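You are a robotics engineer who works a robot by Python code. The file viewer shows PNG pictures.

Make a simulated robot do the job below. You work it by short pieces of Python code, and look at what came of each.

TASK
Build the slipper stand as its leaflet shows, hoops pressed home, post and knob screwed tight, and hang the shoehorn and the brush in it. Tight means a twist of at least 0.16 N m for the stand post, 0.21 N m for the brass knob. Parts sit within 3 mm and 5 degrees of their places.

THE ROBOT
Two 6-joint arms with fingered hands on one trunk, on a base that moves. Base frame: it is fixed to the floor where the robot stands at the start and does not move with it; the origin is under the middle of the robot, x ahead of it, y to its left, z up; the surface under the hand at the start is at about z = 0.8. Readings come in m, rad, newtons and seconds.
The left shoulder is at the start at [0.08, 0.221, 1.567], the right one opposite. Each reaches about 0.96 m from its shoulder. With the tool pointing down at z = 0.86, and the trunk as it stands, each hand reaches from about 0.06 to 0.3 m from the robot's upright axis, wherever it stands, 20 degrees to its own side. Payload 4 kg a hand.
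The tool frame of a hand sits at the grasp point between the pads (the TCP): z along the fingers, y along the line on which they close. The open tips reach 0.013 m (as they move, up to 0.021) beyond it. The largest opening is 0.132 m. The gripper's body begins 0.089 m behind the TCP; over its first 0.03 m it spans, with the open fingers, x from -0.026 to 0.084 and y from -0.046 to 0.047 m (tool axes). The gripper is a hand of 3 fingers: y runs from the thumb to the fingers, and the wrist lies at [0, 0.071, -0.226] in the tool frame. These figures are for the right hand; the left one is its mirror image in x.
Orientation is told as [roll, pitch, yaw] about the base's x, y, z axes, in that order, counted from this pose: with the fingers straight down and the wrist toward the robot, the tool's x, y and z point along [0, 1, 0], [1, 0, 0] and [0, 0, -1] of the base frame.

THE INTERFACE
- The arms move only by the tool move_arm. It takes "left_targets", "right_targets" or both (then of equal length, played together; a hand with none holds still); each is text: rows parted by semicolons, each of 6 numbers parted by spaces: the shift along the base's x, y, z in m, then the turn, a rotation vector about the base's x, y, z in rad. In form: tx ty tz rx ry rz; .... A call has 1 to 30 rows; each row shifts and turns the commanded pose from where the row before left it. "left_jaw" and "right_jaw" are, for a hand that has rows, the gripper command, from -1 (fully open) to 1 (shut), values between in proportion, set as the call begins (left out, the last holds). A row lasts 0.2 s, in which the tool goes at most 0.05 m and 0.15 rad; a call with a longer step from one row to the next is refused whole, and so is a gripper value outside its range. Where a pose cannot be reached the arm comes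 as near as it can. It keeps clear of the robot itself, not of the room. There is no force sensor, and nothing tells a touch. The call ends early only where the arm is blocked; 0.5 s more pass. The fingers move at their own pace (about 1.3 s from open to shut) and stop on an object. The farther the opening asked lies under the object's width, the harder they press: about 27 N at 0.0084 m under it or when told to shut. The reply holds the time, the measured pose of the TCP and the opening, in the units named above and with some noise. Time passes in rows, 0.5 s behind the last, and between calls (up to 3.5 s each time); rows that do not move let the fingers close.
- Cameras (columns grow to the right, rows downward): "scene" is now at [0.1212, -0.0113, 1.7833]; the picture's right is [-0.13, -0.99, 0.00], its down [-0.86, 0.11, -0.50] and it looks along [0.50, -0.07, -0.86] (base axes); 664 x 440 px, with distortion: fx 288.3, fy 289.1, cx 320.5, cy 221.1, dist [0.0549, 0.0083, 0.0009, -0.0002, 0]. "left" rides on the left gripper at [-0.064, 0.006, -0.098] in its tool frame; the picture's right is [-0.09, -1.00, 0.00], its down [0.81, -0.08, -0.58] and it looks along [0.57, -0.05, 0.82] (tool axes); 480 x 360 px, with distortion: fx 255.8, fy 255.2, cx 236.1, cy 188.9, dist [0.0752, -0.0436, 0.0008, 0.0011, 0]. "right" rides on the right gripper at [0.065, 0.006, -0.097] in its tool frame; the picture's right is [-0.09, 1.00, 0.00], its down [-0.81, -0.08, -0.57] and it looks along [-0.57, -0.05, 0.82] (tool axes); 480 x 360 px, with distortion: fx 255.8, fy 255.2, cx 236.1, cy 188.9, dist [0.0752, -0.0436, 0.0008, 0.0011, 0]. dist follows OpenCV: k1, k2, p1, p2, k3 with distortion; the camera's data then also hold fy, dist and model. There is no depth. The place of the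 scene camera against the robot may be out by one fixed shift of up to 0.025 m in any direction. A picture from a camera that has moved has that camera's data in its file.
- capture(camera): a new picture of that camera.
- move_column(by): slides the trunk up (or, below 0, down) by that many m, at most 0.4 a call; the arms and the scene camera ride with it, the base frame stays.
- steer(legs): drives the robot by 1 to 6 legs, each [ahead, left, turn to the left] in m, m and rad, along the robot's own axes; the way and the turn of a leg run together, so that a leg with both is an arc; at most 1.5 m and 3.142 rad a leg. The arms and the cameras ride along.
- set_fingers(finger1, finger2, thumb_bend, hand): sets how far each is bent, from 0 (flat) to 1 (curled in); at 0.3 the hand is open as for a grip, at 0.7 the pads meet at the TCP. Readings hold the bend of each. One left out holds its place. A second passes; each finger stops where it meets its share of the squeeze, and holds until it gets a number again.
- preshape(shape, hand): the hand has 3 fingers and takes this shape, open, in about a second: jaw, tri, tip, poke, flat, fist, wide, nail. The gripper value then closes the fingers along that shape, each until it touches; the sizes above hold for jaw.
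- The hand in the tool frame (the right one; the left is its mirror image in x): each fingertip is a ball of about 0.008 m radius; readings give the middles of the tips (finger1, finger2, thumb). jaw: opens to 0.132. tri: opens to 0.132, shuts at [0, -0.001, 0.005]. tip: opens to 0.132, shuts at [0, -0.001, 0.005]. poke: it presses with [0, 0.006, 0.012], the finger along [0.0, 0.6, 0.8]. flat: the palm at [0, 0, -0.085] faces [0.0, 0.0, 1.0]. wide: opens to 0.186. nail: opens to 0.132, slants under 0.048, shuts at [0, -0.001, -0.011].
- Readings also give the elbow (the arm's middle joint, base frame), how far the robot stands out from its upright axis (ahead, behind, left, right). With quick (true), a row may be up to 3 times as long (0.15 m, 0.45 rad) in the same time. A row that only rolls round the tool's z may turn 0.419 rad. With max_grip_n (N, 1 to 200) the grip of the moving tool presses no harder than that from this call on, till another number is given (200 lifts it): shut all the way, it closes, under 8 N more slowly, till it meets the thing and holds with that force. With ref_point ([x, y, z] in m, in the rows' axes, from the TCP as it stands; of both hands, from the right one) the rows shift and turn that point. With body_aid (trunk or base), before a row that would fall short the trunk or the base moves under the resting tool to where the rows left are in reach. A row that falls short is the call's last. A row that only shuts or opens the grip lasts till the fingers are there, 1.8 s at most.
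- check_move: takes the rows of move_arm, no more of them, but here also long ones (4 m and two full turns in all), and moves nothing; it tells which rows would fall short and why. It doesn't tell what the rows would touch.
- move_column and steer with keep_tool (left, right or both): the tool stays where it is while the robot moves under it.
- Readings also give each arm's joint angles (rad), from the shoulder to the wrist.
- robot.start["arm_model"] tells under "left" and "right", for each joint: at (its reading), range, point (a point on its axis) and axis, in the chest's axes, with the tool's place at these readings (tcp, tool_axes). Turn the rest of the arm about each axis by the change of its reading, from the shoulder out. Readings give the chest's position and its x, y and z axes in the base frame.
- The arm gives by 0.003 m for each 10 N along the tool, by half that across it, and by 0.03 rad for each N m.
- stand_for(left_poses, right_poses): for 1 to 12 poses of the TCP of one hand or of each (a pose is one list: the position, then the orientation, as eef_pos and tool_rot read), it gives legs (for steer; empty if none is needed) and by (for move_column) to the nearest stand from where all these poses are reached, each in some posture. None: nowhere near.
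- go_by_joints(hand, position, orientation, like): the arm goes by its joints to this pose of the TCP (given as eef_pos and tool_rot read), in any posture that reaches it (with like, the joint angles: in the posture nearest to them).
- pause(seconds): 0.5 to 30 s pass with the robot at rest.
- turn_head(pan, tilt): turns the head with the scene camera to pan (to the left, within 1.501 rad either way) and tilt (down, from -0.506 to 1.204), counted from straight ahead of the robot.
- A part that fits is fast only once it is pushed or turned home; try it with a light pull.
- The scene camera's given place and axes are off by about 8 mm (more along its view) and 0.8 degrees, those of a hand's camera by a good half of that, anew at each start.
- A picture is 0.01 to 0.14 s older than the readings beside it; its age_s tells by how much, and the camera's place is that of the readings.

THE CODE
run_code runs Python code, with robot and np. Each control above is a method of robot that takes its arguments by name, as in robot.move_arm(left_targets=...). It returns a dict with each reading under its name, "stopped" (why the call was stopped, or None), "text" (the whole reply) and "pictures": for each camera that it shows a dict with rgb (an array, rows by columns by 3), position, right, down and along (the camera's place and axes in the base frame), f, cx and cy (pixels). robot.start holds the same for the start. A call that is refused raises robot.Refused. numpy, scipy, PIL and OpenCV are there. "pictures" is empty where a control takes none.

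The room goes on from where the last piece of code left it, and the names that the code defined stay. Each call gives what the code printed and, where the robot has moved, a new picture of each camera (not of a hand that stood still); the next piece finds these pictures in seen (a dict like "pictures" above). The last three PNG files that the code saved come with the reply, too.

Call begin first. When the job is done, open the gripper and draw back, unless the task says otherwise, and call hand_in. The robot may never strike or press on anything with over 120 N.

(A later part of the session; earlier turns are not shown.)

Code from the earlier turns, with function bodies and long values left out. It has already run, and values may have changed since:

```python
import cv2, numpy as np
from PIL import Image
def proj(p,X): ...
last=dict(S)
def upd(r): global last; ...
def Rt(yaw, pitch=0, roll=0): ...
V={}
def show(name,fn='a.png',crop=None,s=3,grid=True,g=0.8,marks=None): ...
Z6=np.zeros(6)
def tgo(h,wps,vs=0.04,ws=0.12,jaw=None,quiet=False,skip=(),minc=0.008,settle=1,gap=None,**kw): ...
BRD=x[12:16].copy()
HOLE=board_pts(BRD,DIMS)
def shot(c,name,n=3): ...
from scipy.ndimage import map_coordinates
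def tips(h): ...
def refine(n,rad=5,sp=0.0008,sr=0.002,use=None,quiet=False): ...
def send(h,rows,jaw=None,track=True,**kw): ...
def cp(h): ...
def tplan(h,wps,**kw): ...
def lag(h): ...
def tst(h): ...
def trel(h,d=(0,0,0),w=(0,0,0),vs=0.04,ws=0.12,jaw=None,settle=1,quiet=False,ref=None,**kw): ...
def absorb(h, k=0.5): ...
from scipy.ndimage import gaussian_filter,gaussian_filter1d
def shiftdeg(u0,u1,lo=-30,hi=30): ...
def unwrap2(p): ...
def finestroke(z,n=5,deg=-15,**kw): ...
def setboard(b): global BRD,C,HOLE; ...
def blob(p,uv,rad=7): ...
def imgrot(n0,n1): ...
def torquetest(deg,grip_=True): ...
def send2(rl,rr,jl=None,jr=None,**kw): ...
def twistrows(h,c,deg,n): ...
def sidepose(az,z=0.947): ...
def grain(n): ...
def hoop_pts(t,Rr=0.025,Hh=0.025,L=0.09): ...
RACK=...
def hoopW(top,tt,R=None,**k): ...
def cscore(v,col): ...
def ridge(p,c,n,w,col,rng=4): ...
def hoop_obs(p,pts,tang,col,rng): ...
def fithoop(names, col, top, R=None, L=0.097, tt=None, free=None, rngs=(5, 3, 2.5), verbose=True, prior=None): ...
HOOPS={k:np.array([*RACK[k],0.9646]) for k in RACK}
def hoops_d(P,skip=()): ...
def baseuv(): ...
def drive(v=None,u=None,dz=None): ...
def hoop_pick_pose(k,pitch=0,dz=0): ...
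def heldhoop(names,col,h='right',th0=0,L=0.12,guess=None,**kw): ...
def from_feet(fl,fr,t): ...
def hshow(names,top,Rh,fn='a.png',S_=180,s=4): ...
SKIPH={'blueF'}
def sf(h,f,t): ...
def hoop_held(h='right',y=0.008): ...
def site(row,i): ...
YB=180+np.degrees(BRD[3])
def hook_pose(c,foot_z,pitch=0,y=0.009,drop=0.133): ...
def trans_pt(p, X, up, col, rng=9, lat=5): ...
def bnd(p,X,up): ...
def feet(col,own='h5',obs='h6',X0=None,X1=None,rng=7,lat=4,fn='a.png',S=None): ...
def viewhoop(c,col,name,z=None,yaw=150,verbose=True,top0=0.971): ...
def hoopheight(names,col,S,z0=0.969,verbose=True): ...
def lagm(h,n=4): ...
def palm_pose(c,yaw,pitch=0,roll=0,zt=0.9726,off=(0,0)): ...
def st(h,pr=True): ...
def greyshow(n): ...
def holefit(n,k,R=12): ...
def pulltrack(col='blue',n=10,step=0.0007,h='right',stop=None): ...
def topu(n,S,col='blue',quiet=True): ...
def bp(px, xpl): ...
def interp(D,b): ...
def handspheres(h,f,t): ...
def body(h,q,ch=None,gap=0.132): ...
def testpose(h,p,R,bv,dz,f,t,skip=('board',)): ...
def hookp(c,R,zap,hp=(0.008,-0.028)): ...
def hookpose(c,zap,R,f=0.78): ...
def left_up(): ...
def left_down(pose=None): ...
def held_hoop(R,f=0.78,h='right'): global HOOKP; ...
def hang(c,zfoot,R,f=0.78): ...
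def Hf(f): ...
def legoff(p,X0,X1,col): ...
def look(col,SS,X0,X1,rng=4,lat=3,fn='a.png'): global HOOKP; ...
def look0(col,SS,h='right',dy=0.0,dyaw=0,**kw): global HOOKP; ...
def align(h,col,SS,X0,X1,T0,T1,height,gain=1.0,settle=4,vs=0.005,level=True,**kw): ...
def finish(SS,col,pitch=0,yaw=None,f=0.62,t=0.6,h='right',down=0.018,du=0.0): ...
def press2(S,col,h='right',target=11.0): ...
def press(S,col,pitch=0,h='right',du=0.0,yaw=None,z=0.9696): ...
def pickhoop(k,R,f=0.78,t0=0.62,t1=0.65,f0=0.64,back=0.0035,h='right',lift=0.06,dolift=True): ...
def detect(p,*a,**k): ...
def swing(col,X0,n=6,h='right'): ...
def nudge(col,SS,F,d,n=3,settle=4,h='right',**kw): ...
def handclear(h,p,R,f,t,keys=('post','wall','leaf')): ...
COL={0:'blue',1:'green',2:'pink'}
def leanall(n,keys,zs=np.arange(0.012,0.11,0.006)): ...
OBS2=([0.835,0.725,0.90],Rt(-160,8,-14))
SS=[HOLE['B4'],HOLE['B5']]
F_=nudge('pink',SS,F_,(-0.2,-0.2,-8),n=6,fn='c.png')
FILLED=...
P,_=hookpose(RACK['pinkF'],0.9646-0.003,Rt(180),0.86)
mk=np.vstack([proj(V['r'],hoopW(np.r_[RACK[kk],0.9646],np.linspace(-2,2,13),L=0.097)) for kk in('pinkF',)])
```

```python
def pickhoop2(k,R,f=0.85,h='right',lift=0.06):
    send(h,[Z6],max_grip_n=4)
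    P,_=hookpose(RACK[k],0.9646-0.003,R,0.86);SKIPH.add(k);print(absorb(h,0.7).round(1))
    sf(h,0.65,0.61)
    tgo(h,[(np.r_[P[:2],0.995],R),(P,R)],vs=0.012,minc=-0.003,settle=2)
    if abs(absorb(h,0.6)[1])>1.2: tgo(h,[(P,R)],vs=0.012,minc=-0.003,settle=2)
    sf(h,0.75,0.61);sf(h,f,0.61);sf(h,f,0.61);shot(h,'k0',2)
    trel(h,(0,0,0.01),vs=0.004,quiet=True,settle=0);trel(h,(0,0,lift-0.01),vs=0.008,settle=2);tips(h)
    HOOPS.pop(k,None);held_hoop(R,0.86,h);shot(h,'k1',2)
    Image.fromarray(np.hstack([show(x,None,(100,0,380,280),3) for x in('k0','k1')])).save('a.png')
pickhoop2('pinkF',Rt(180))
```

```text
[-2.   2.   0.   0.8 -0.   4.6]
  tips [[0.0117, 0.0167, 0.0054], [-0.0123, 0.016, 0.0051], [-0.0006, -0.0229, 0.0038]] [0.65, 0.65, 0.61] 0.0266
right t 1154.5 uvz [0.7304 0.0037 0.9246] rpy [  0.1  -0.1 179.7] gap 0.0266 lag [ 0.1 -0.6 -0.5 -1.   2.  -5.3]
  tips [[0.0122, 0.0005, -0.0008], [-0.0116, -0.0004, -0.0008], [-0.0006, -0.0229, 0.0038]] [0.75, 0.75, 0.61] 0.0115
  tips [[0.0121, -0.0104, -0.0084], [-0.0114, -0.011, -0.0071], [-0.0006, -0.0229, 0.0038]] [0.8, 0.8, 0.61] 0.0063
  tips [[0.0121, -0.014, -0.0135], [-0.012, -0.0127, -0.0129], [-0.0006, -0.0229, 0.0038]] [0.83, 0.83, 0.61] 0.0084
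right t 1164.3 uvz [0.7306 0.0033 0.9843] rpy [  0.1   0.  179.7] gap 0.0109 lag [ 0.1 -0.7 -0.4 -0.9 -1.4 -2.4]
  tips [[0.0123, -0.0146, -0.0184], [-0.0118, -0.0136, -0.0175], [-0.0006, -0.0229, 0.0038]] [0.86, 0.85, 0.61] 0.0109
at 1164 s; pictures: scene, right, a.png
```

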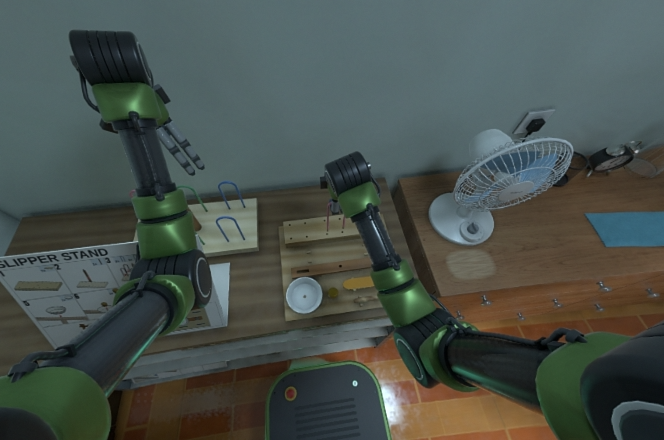

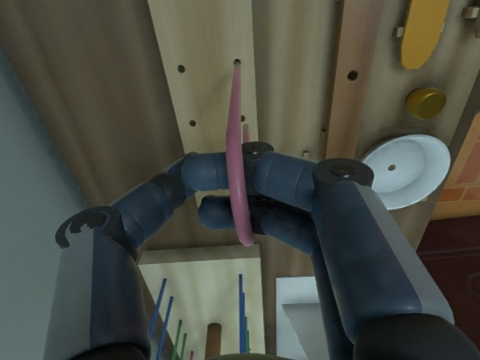

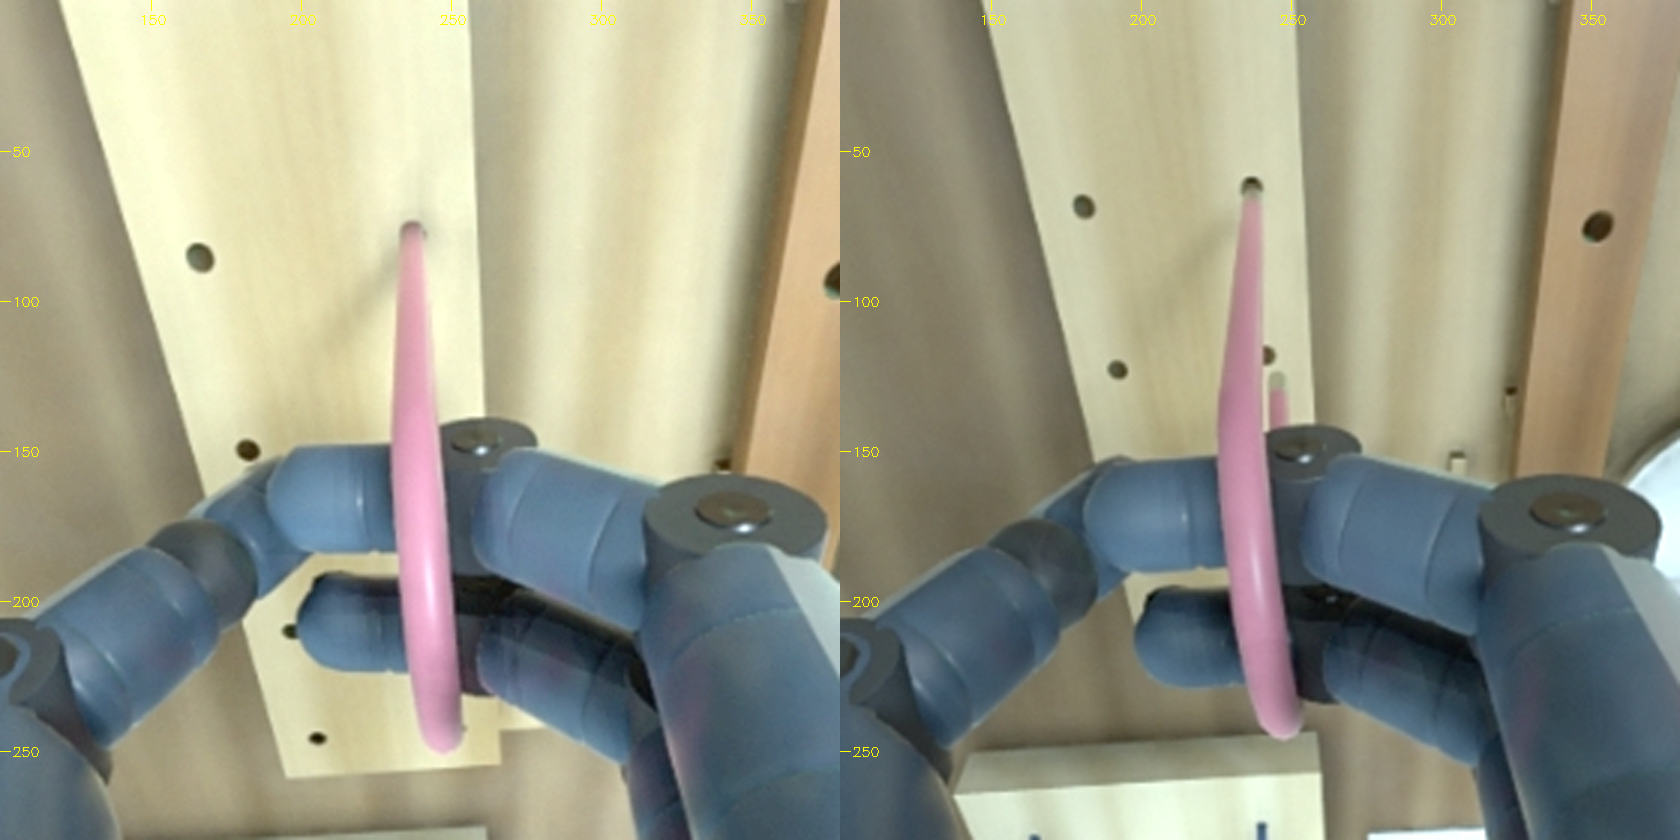

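```python
RP=Rt(YB,4);P,_=hang(site('F',2),BRD[2]+0.02,RP,0.86)
tgo('right',[(np.r_[cp('right')[0][:2],1.14],Rt(180)),([0.762,0.04,1.145],RP)],vs=0.015,quiet=True);tips('right')
drive(v=0.50);tst('right');tips('right')
SS=[HOLE['F4'],HOLE['F5']];held_hoop(RP,0.86)
tgo('right',[(np.r_[P[0],0.53,1.145],RP),(np.r_[P[:2],1.12],RP),(P,RP)],vs=0.01,settle=2);tips('right')
OBS3=([0.80,0.735,0.90],Rt(-165,10,-14))
tgo('left',[([0.82,0.77,1.15],Rt(-155,4,-8)),([0.81,0.75,1.03],OBS3[1]),OBS3],vs=0.04,settle=2)
upd(robot.pause(seconds=14))
F_=look0('pink',SS,fn='b.png',dy=-0.002,dyaw=3);print(swing('pink',F_[0],4))
Image.fromarray(np.hstack([show('h5',None,None,2),show('h6',None,None,2)])).save('a.png')
```

```text
tips [[0.0123, -0.0146, -0.0184], [-0.0118, -0.0136, -0.0175], [-0.0006, -0.0229, 0.0038]] [0.86, 0.85, 0.61] 0.0109
base [0.1818 0.501  1.4682] heading -0.59
right t 1171.6 uvz [0.7625 0.4401 1.1459] rpy [  0.2  -3.7 179. ] gap 0.0109 lag [-0.2  0.3  0.4  0.  -0.5 -0.5]
  tips [[0.0123, -0.0146, -0.0184], [-0.0118, -0.0136, -0.0175], [-0.0006, -0.0229, 0.0038]] [0.86, 0.85, 0.61] 0.0109
near {'board': (np.float64(0.018), 'held', 29)}
right t 1178.6 uvz [0.7597 0.5658 0.9703] rpy [  0.2  -3.7 179. ] gap 0.0109 lag [-0.6 -1.2 -0.9 -1.7 -5.8  2.1]
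  tips [[0.0123, -0.0146, -0.0184], [-0.0118, -0.0136, -0.0175], [-0.0006, -0.0229, 0.0038]] [0.86, 0.85, 0.61] 0.0109
near {'leaf': (np.float64(0.021), 'fore', 9)}
left t 1181.9 uvz [0.7997 0.7351 0.9   ] rpy [  11.1  -13.3 -165.2] gap 0.1308 lag [-0.3  0.1 -0.  -1.9  1.1 -1.9]
hook y -0.0015 feet-holes mm [ 1.9 -0.1 19.4] [-0.8 -0.1 19.3] lean deg [0.2 0. ] len 0.1225 res 0.33 sc [0.25 0.39 0.35]
[1.8 1.8 1.7 1.7]
at 1197 s; pictures: scene, right, left, b.png, a.png
```

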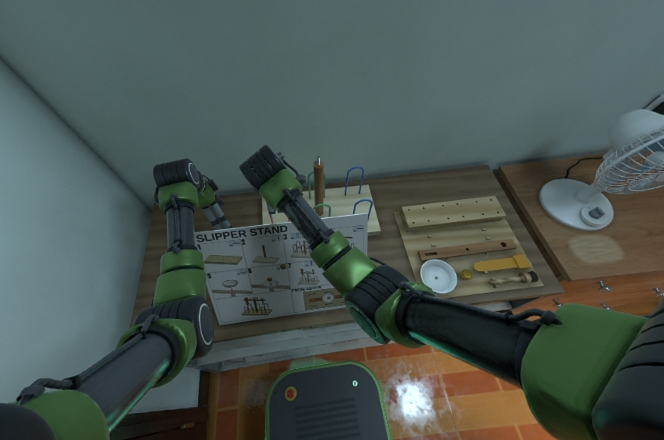

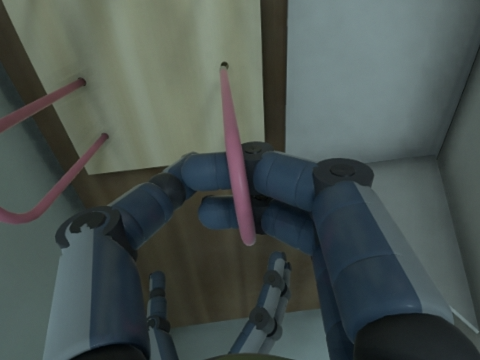

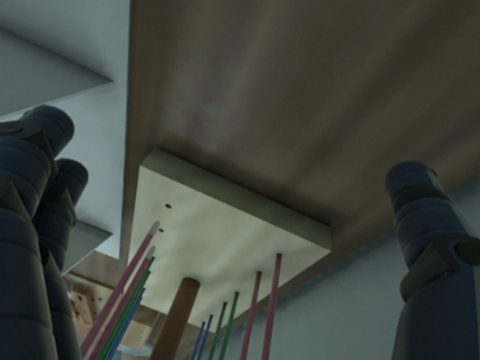

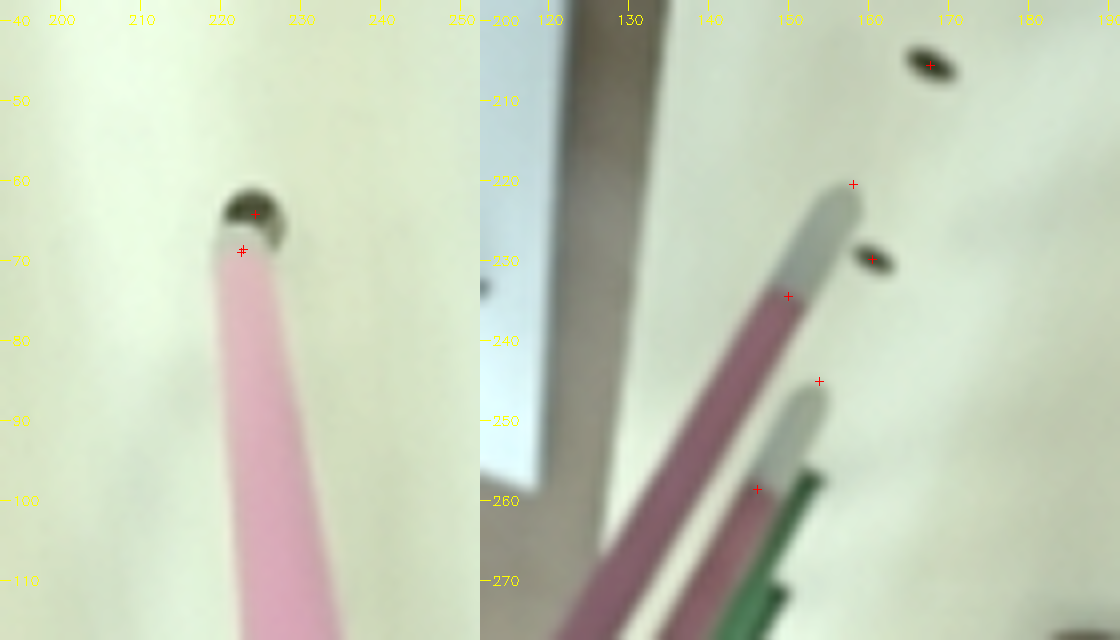

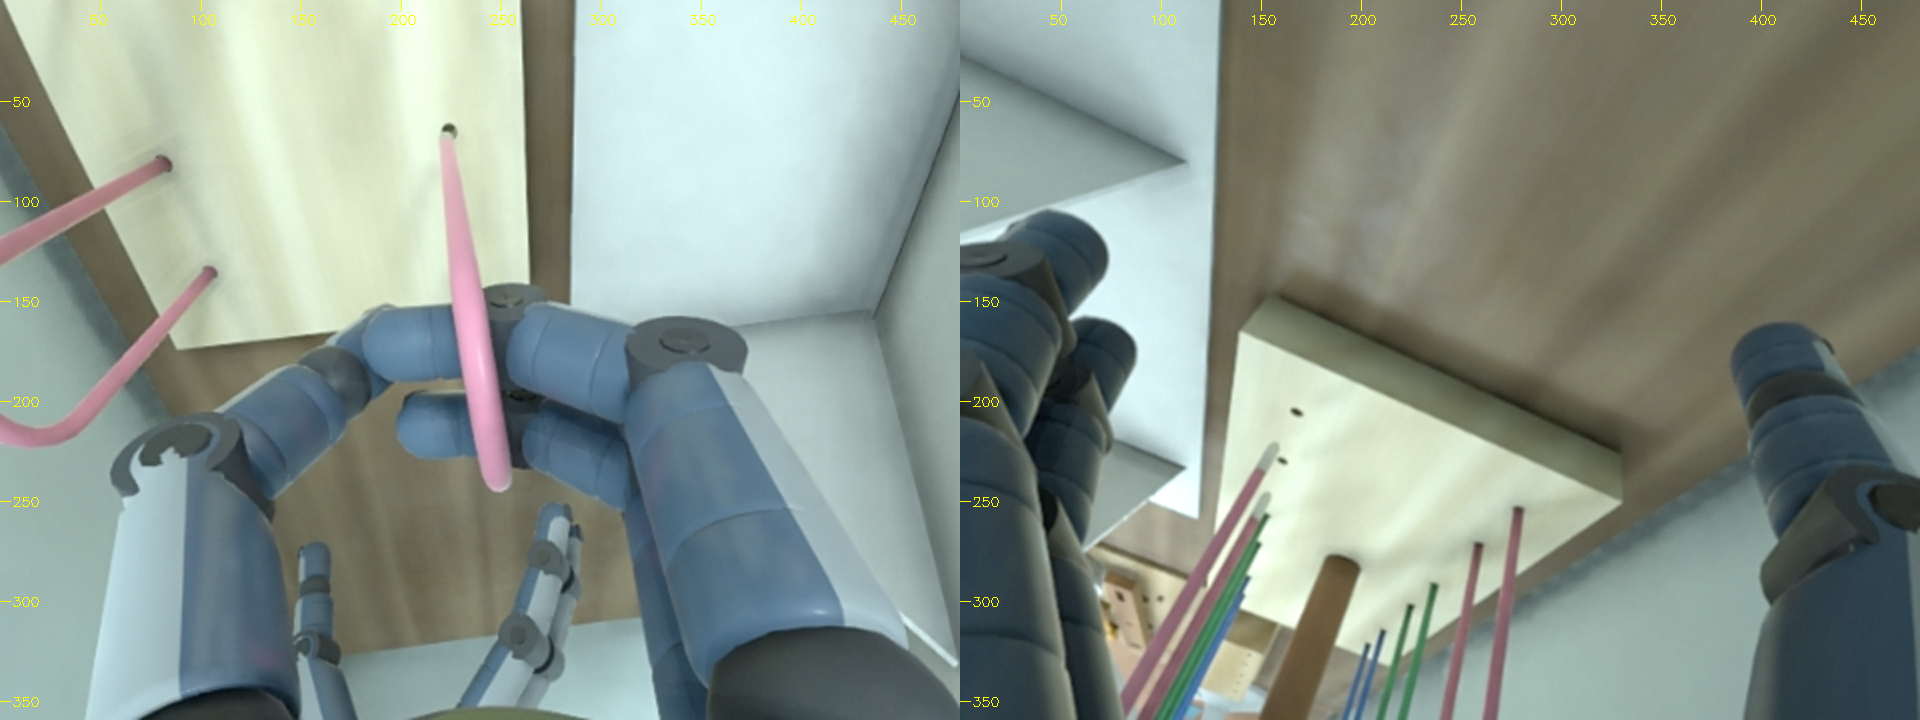

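```python
F_=align('right','pink',SS,*F_,0.004,vs=0.0019,settle=15);print(swing('pink',F_[0],4))
```

```text
no holes h6
hook y 0.0000 feet-holes mm [-1.   1.   4.9] [-1.9  1.   5.3] lean deg [ 0.4 -0.5] len 0.1214 res 0.67 sc [0.25 0.32 0.33]
[0.2 0.3 0.3 0.2]
at 1204 s; pictures: scene, right, a.png
```

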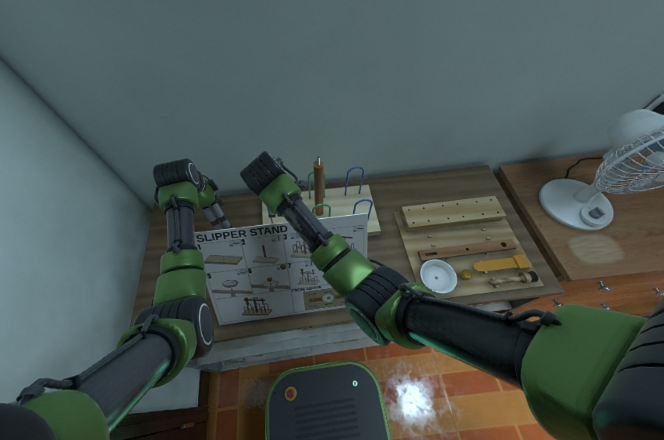

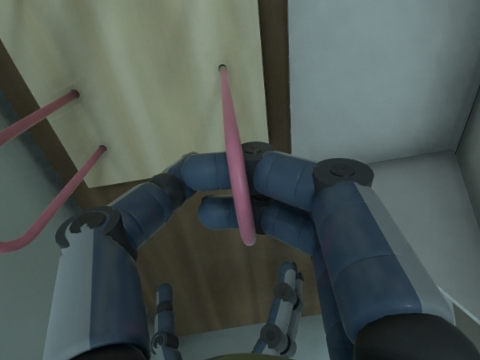

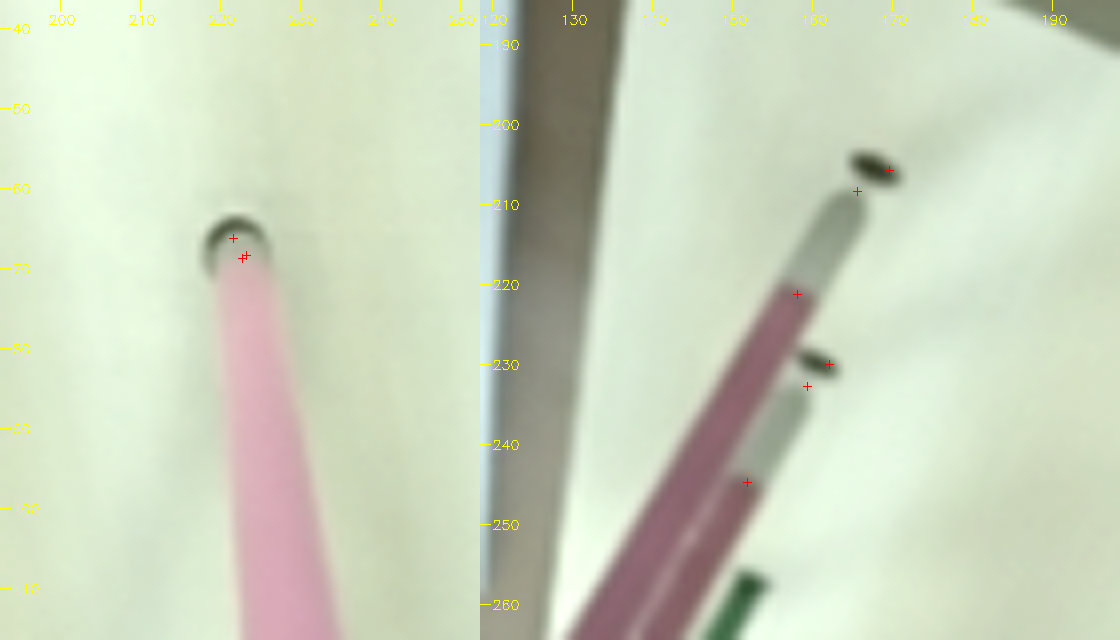

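```python
F_=nudge('pink',SS,F_,(0.6,0,-1.5),n=3,settle=5,fn='b.png')
F_=nudge('pink',SS,F_,(0,0,-8),n=6,fn='c.png');tips('right')
```

```text
no holes h6
hook y -0.0001 feet-holes mm [-0.9  1.2  3.7] [-1.7  1.2  4.2] lean deg [ 0.8 -0.8] len 0.1209 res 0.95 sc [0.24 0.33 0.33]
no holes h6
hook y -0.0011 feet-holes mm [-0.  -0.1 -4.9] [-1.5 -0.1 -4.8] lean deg [ 0.7 -0.1] len 0.1210 res 1.32 sc [0.24 0.31 0.31]
  tips [[0.0123, -0.0146, -0.0184], [-0.0118, -0.0136, -0.0175], [-0.0006, -0.0229, 0.0038]] [0.86, 0.85, 0.61] 0.0109
at 1208 s; pictures: scene, right, b.png, c.png
```

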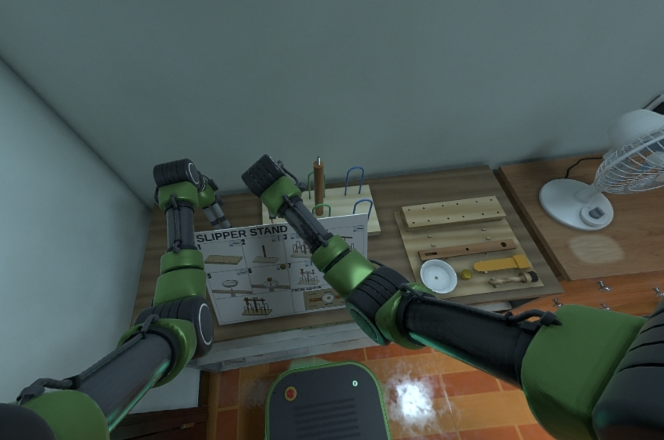

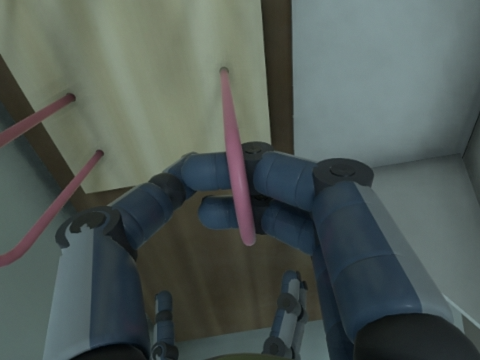

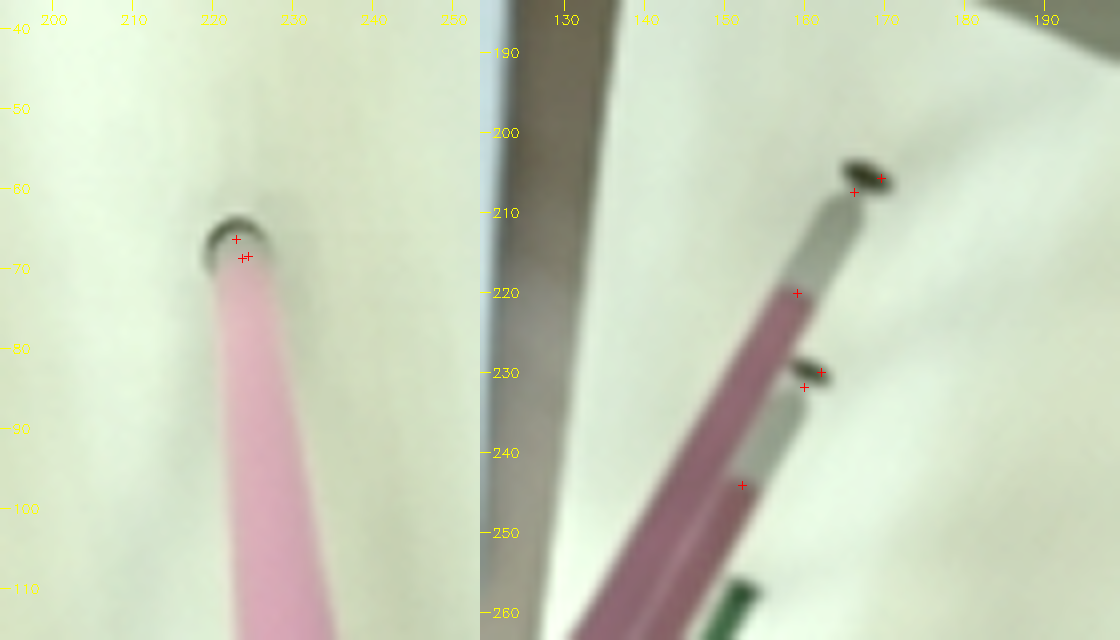

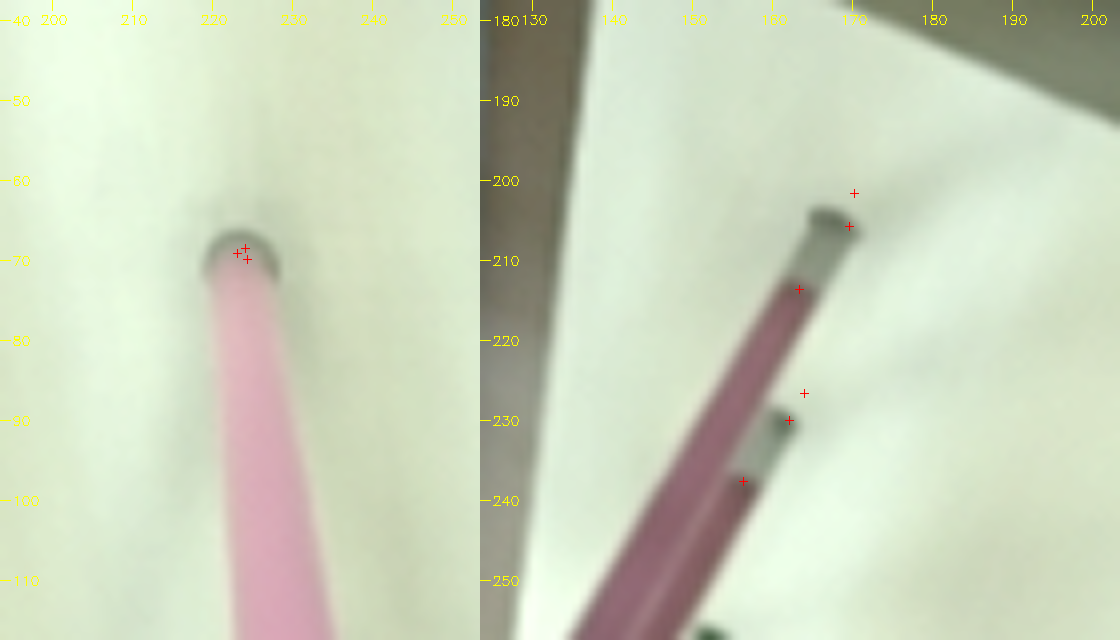

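```python
finish(SS,'pink',f=0.6,t=0.57,down=0.017);sf('right',0.57,0.57);FILLED|={'F4','F5'}
if last['right_bend'][0]>0.6: sf('right',0.57,0.57)
press(SS,'pink',pitch=0)
HOOPS['F2']=np.r_[site('F',2)[:2],0.9696]
show('r','c.png',None,2);pass
```

```text
tips [[0.0123, -0.0059, -0.0106], [-0.0114, -0.0058, -0.0098], [0.0005, -0.0275, 0.0041]] [0.8, 0.8, 0.59] 0.0131
  tips [[0.0126, 0.0128, 0.0015], [-0.0119, 0.0137, 0.0014], [-0.0006, -0.0317, 0.0047]] [0.69, 0.68, 0.56] 0.0316
no holes r
loose lean [-9.2 -8.9 -8.7 -7.7]
  tips [[0.0117, 0.0304, 0.0047], [-0.012, 0.0307, 0.0048], [-0.0006, -0.0317, 0.0047]] [0.57, 0.56, 0.56] 0.0483
cmd z 0.9758 meas 0.9780 lag [-0.4 -0.3  2.2 -0.4 -1.   2.3] tips y [ 6.2  6.  -2.5] z [ 3.6  4.  -0.5]
cmd z 0.9688 meas 0.9778 lag [-0.1 -0.5  9.   1.3 -4.3  2.4] tips y [ 6.2  6.9 -2.5] z [ 3.6  3.7 -0.5]
cmd z 0.9665 meas 0.9777 lag [ 0.1 -0.5 11.2  1.5 -4.3  2.5] tips y [ 6.2  6.9 -2.5] z [ 3.6  3.7 -0.5]
no holes r
pressed [-0.8 -0.6 -0.7 -0.8]
cmd z 0.9907 meas 0.9906 lag [-0.4  0.8 -0.1 -0.2 -0.6  0.8] tips y [2.5 2.3 0.8] z [ 2.5  2.3 -1.2]
no holes r
released [-0.6 -0.5 -0.4 -0.3]
at 1226 s; pictures: scene, right, a.png, b.png, c.png
```

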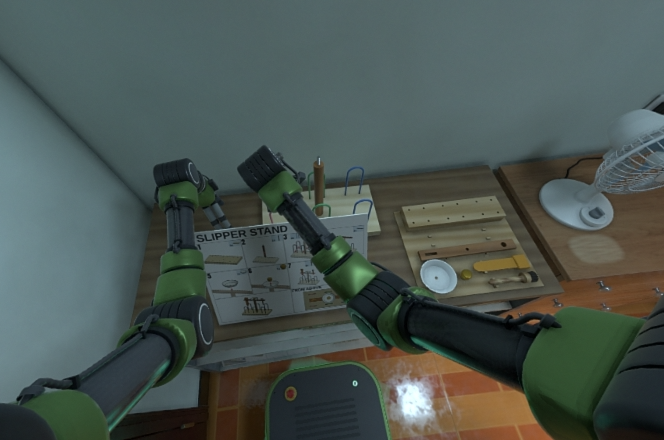

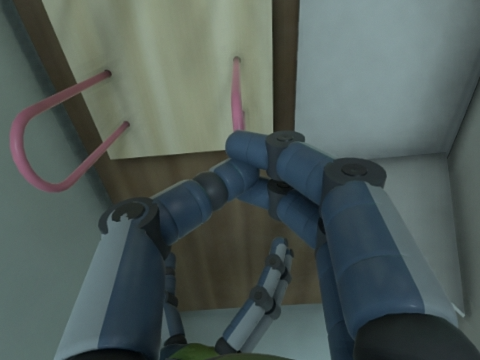

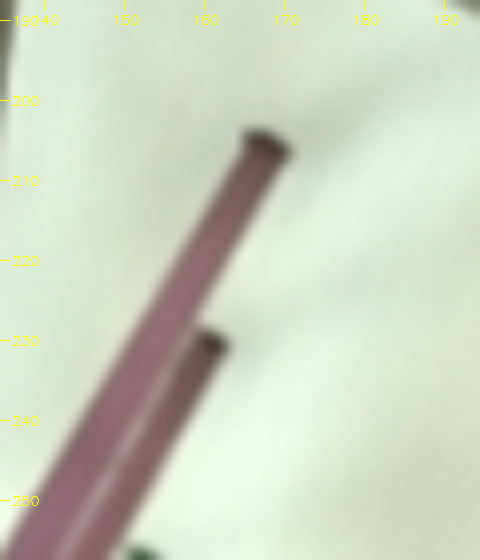

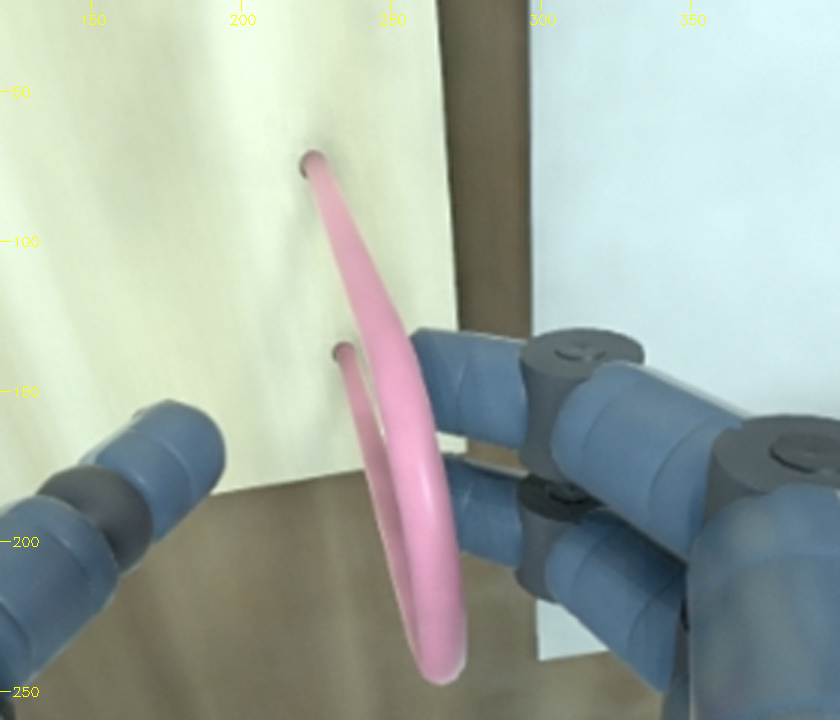

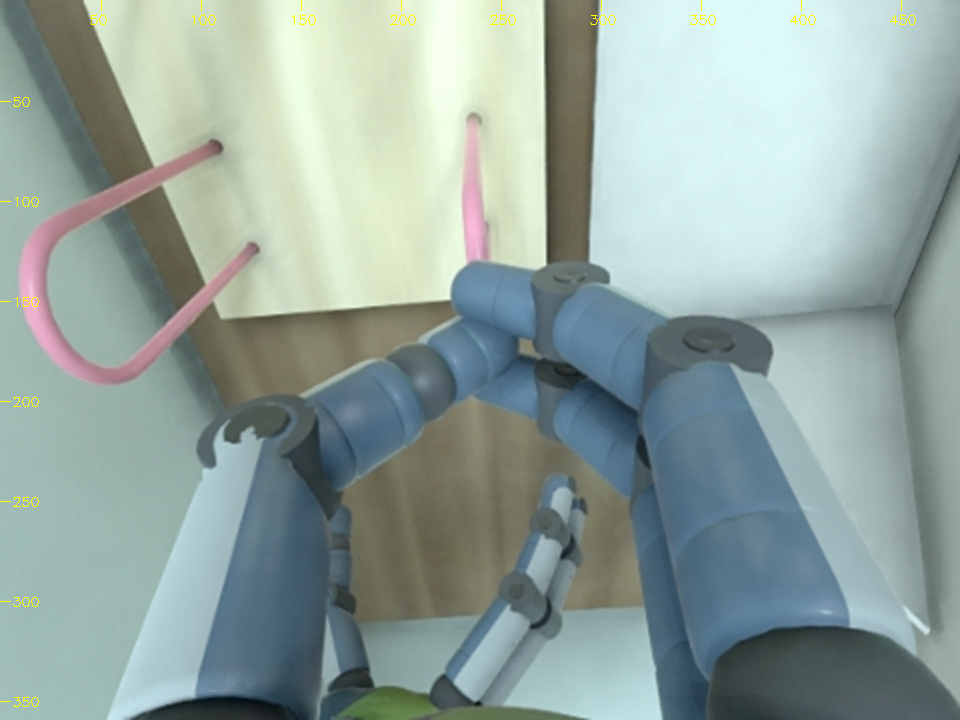

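```python
def ownlean(n,k):
    r=leanall(n,[k],zs=np.arange(0.01,0.105,0.005))[k][0];return float(r.split('(')[0]) if r!='--' else np.nan
def thumbgap(n,col):
    p=V[n];t,R=p['tool'];T=np.array(last['right_fingertips'])[2];q=proj(p,[t+R@np.array([0,T[1],0.004])])[0];e=proj(p,[t+R@np.array([0,T[1]+0.001,0.004])])[0]-q
    im=np.asarray(p['rgb']).astype(float);ss=np.arange(0,22,0.1);pts=q+ss[:,None]*e
    v=np.stack([map_coordinates(im[...,c_],[pts[:,1],pts[:,0]],order=1) for c_ in range(3)],-1);sc=cscore(v,col)
    return ss,v,sc,pts
def touchview(k):
    shot('right','tv',4);col=COL[int(k[1])];ss,v,sc,pts=thumbgap('tv',col)
    return show('tv',None,(205,150,265,190),8,marks=pts[::20]),ownlean('tv',k)
def totouch(k,pitch=0,stand=0.0):
    cc=site(k[0],int(k[1]));R=Rt(YB,pitch);p=np.r_[cc[:2],0.9696]-0.004*R[:,2]-stand*R[:,1]
    return p,R
tgo('right',[(np.r_[site('F',2)[:2],1.01],Rt(YB))],vs=0.01,quiet=True)
send('right',[Z6],jaw=0.74);send('right',[Z6]*2);tips('right');print(absorb('right',0.7).round(1))
p,R=totouch('F2');tgo('right',[(p+[0,0,0.02],R),(p,R)],vs=0.006,skip=('hoops',),settle=3)
im,l0=touchview('F2');print(l0);Image.fromarray(im).save('a.png')
ss,v,sc,pts=thumbgap('tv','pink');print(np.c_[ss,v,sc][::5].round(2))
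```

```text
tips [[0.0122, 0.0166, 0.0046], [-0.0116, 0.0152, 0.0056], [0.0005, -0.0186, 0.0042]] [0.65, 0.65, 0.64] 0.018
[-0.5  0.4 -1.2 -1.9 -0.8  0.9]
right t 1230.2 uvz [0.7617 0.5669 0.9751] rpy [  0.    0.1 178.8] gap 0.018 lag [ 0.6 -0.   1.5 -0.1 -2.  -1.1]
-0.0
[[  0.    48.18  64.69  79.13  -0.07]
 [  0.5   55.71  72.62  87.32  -0.07]
 [  1.    55.33  73.28  88.42  -0.07]
 [  1.5   48.53  67.1   82.53  -0.08]
 [  2.    45.05  63.28  79.05  -0.08]
 [  2.5   43.74  62.12  77.7   -0.09]
 [  3.    42.77  61.56  76.69  -0.09]
 [  3.5   42.    60.    75.8   -0.08]
 [  4.    42.07  59.9   74.91  -0.09]
 [  4.5   41.88  58.86  74.02  -0.08]
 [  5.    41.22  57.97  73.1   -0.08]
 [  5.5   41.03  57.56  72.    -0.08]
 [  6.    41.46  56.4   71.95  -0.05]
 [  6.5   42.46  56.46  70.96  -0.05]
 [  7.    41.57  55.57  69.57  -0.06]
 [  7.5   40.06  52.13  66.13  -0.04]
 [  8.    39.74  50.13  62.26  -0.03]
 [  8.5   39.8   48.01  59.28  -0.01]
 [  9.    38.33  44.48  52.96  -0.01]
 [  9.5   48.09  50.69  54.45  -0.  ]
 [ 10.    59.77  59.31  55.76  -0.02]
 [ 10.5   62.64  60.76  51.02  -0.05]
 [ 11.    62.8   60.14  47.62  -0.06]
 [ 11.5   62.72  59.79  46.79  -0.06]
 [ 12.    63.79  60.79  47.09  -0.06]
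 [ 12.5   64.41  61.41  48.09  -0.06]
 [ 13.    65.12  62.43  49.12  -0.06]
 [ 13.5   65.77  63.53  49.77  -0.07]
 [ 14.    67.35  65.17  50.77  -0.07]
 [ 14.5   68.79  67.11  51.93  -0.08]
 [ 15.    70.73  69.13  53.81  -0.08]
 [ 15.5   72.08  70.08  55.08  -0.07]
 [ 16.    72.    68.6   55.    -0.05]
 [ 16.5   73.77  65.68  57.21   0.03]
 [ 17.    87.09  70.33  71.03   0.15]
 [ 17.5  110.48  82.79  93.48   0.24]
 [ 18.   126.01  89.84 107.34   0.29]
 [ 18.5  134.06  93.43 114.15   0.31]
 [ 19.   138.53  95.76 117.24   0.32]
 [ 19.5  141.    97.59 119.     0.32]
 [ 20.   140.08  97.31 118.31   0.31]
 [ 20.5  135.65  93.99 114.79   0.32]
 [ 21.   128.79  88.97 108.8    0.32]
 [ 21.5  120.47  83.02 101.72   0.32]]
at 1230 s; pictures: scene, right, a.png
```

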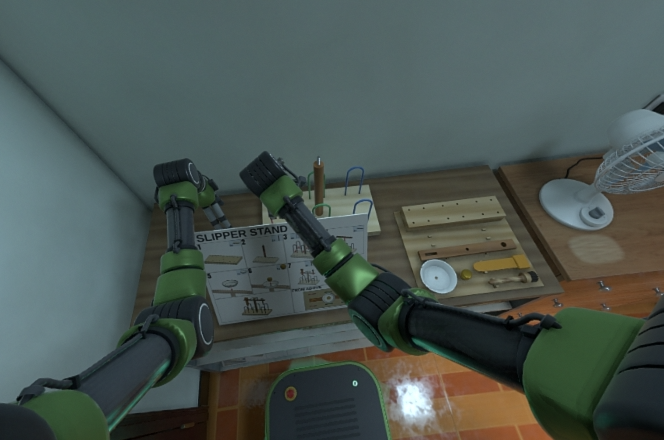

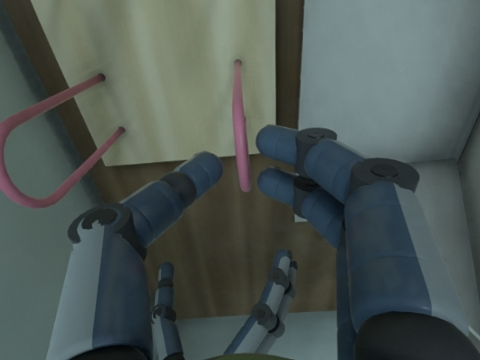

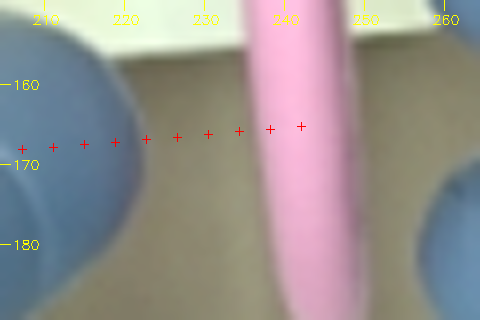

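```python
from scipy.signal import find_peaks
def gapmeas(k):
    shot('right','tv',4);ss,v,sc,pts=thumbgap('tv',COL[int(k[1])])
    vn=np.log(v+5);g=np.linalg.norm(gaussian_filter1d(vn,3,axis=0,order=1),axis=1);g2=np.linalg.norm(gaussian_filter1d(vn-vn.mean(1,keepdims=True),3,axis=0,order=1),axis=1);g=g*0.3+g2
    pk,_=find_peaks(g,height=0.25*g[ss>7].max());pk=[i for i in pk if ss[i]>7.5]
    return [round(ss[i],1) for i in pk]
def feather(k,over=1.4):
    R=cp('right')[1];n=R[:,1].copy();n[2]=0;n/=np.linalg.norm(n);ims=[]
    e=gapmeas(k);l0=ownlean('tv',k);print(k,'edges',e,'lean',l0);g=e[1]-e[0];te=e[0];tot=0
    if not(2<g<10): print('odd gap');return
    d=g-2.2
    if d>0.5:
        trel('right',n*d/1000,vs=0.002,quiet=True,settle=3);tot+=d;e=gapmeas(k);print('  edges',e,'lean',ownlean('tv',k));ims.append(show('tv',None,(195,40,275,200),4,grid=False))
        g2=[x-te for x in e if x>te+0.8];g=g2[0] if g2 and g2[0]<4 else 2.2
    d=g+over;trel('right',n*d/1000,vs=0.0015,quiet=True,settle=3);tot+=d
    e=gapmeas(k);l1=ownlean('tv',k);ims.append(show('tv',None,(195,40,275,200),4,grid=False));print('  touch: moved %.1f'%d,'edges',e,'lean',l1,'thumb y',last['right_fingertips'][2][1],'lag',lagm('right',1)[:3])
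    trel('right',-n*tot/1000,vs=0.002,quiet=True,settle=3);e=gapmeas(k);print('  back: edges',e,'lean',ownlean('tv',k));ims.append(show('tv',None,(195,40,275,200),4,grid=False))
    return np.hstack(ims)
im=feather('F2');Image.fromarray(im).save('a.png')
```

```text
F2 edges [np.float64(9.6), np.float64(17.0)] lean -0.0
  edges [np.float64(9.6), np.float64(11.5), np.float64(17.0), np.float64(18.6), np.float64(19.7)] lean 0.0
  touch: moved 3.3 edges [np.float64(8.8), np.float64(14.0), np.float64(16.8), np.float64(17.7)] lean -0.1 thumb y -0.0186 lag [ 0.2 -0.2  0.3]
  back: edges [np.float64(8.2), np.float64(15.1), np.float64(20.7)] lean 0.0
at 1235 s; pictures: scene, a.png
```

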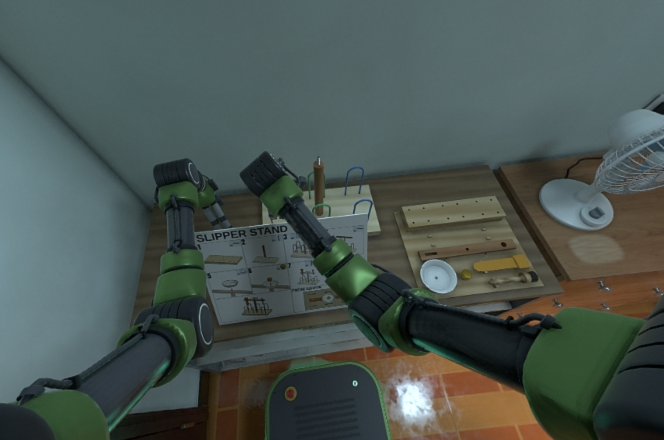

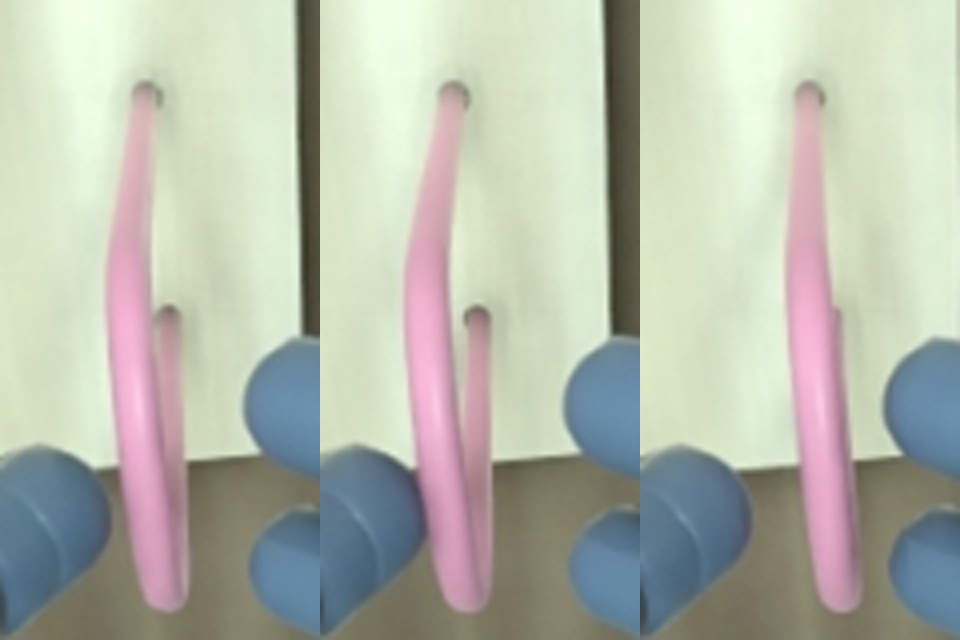

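```python
def visit(k,pitch=0,via=(),stand=0.0):
    p0,R0_=cp('right');p,R=totouch(k,pitch,stand)
    tgo('right',[(p0+[0,0,0.035],R0_)],vs=0.008,skip=('hoops',),quiet=True,minc=0.002)
    tgo('right',list(via)+[(p+[0,0,0.035],R)],vs=0.025,quiet=True,minc=0.002,settle=2);print(absorb('right',0.7).round(1),handclear('right',p,R,0.65,0.64))
    tgo('right',[(p+[0,0,0.02],R),(p,R)],vs=0.006,skip=('hoops',),settle=3,quiet=True,minc=0.002)
    return feather(k)
im1=visit('B2',0,stand=0.002)
im2=visit('B1',12,via=[([0.885,0.52,1.02],Rt(YB,10))],stand=0.001)
Image.fromarray(np.hstack([i for i in(im1,im2) if i is not None])).save('a.png')
```

```text
[-0.  -0.6  0.1 -1.8 -1.6  0.2] {'post': (44.5, 'cam'), 'wall': (24.8, 'tmid'), 'leaf': (178.9, 'palm')}
B2 edges [np.float64(8.2), np.float64(17.8)] lean 0.2
  edges [np.float64(8.3), np.float64(10.7), np.float64(16.4), np.float64(17.4), np.float64(18.2)] lean -0.2
  touch: moved 3.9 edges [np.float64(8.0), np.float64(13.2), np.float64(15.3), np.float64(16.4)] lean 0.1 thumb y -0.0179 lag [ 0.2 -0.7  0.9]
  back: edges [np.float64(8.2), np.float64(17.0)] lean 0.1
[-1.2 -1.1  1.9  7.1  3.   1.7] {'post': (9.9, 'fprox'), 'wall': (12.7, 'palm'), 'leaf': (185.4, 'fprox')}
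B1 edges [np.float64(8.2), np.float64(11.3), np.float64(14.9), np.float64(17.0), np.float64(21.5)] lean 0.1
  edges [np.float64(8.2), np.float64(10.3), np.float64(13.8), np.float64(15.6), np.float64(21.3)] lean 0.1
  touch: moved 3.5 edges [np.float64(8.2), np.float64(11.1), np.float64(12.4), np.float64(18.0)] lean 0.3 thumb y -0.0171 lag [ 1.1 -0.5  0.1]
  back: edges [np.float64(8.2), np.float64(11.2), np.float64(14.7), np.float64(16.6), np.float64(21.5)] lean 0.2
at 1255 s; pictures: scene, right, a.png
```

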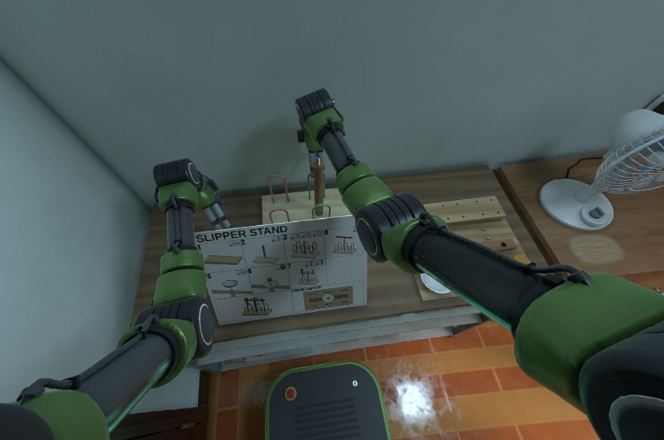

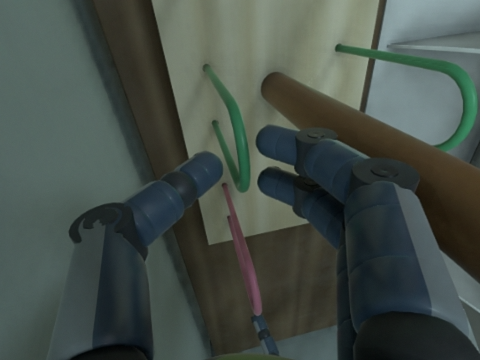

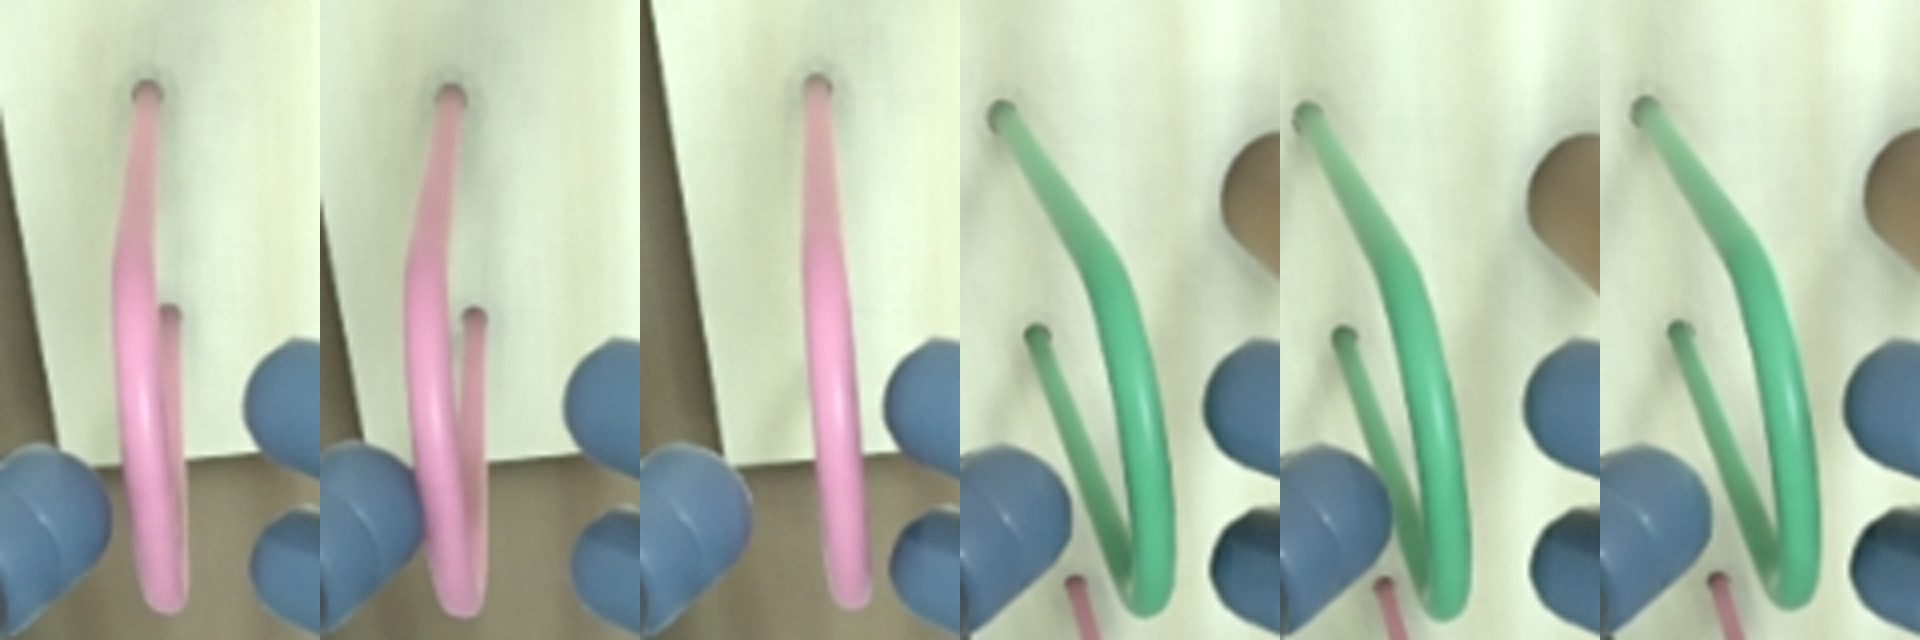

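```python
upd(robot.set_fingers(thumb_bend=0.675,hand='right'));send('right',[Z6]*2);tips('right')
def feather2(k,over=1.4,w=5.7):
    # the arch is the right-most band: take its right edge and go back by its width
    R=cp('right')[1];n=R[:,1].copy();n[2]=0;n/=np.linalg.norm(n);ims=[]
    def meas():
        shot('right','tv',4);ss,v,sc,pts=thumbgap('tv',COL[int(k[1])]);e=gapmeas(k);thr=0.5*(sc.max()+np.median(sc[ss<6]));i=np.where(sc>thr)[0];ims.append(show('tv',None,(195,40,275,200),4,grid=False));return e,ss[i.min()],ss[i.max()],ownlean('tv',k)
    return n,meas,ims
n,meas,ims=feather2('B1');print(meas());Image.fromarray(ims[-1]).save('a.png')
```

```text
tips [[0.0122, 0.0166, 0.0046], [-0.0116, 0.0152, 0.0056], [-0.0006, -0.0139, 0.0039]] [0.65, 0.65, 0.67] 0.0176
([np.float64(8.5), np.float64(11.5), np.float64(13.3), np.float64(18.9)], np.float64(9.200000000000001), np.float64(18.7), 0.5)
at 1256 s; pictures: scene, a.png
```

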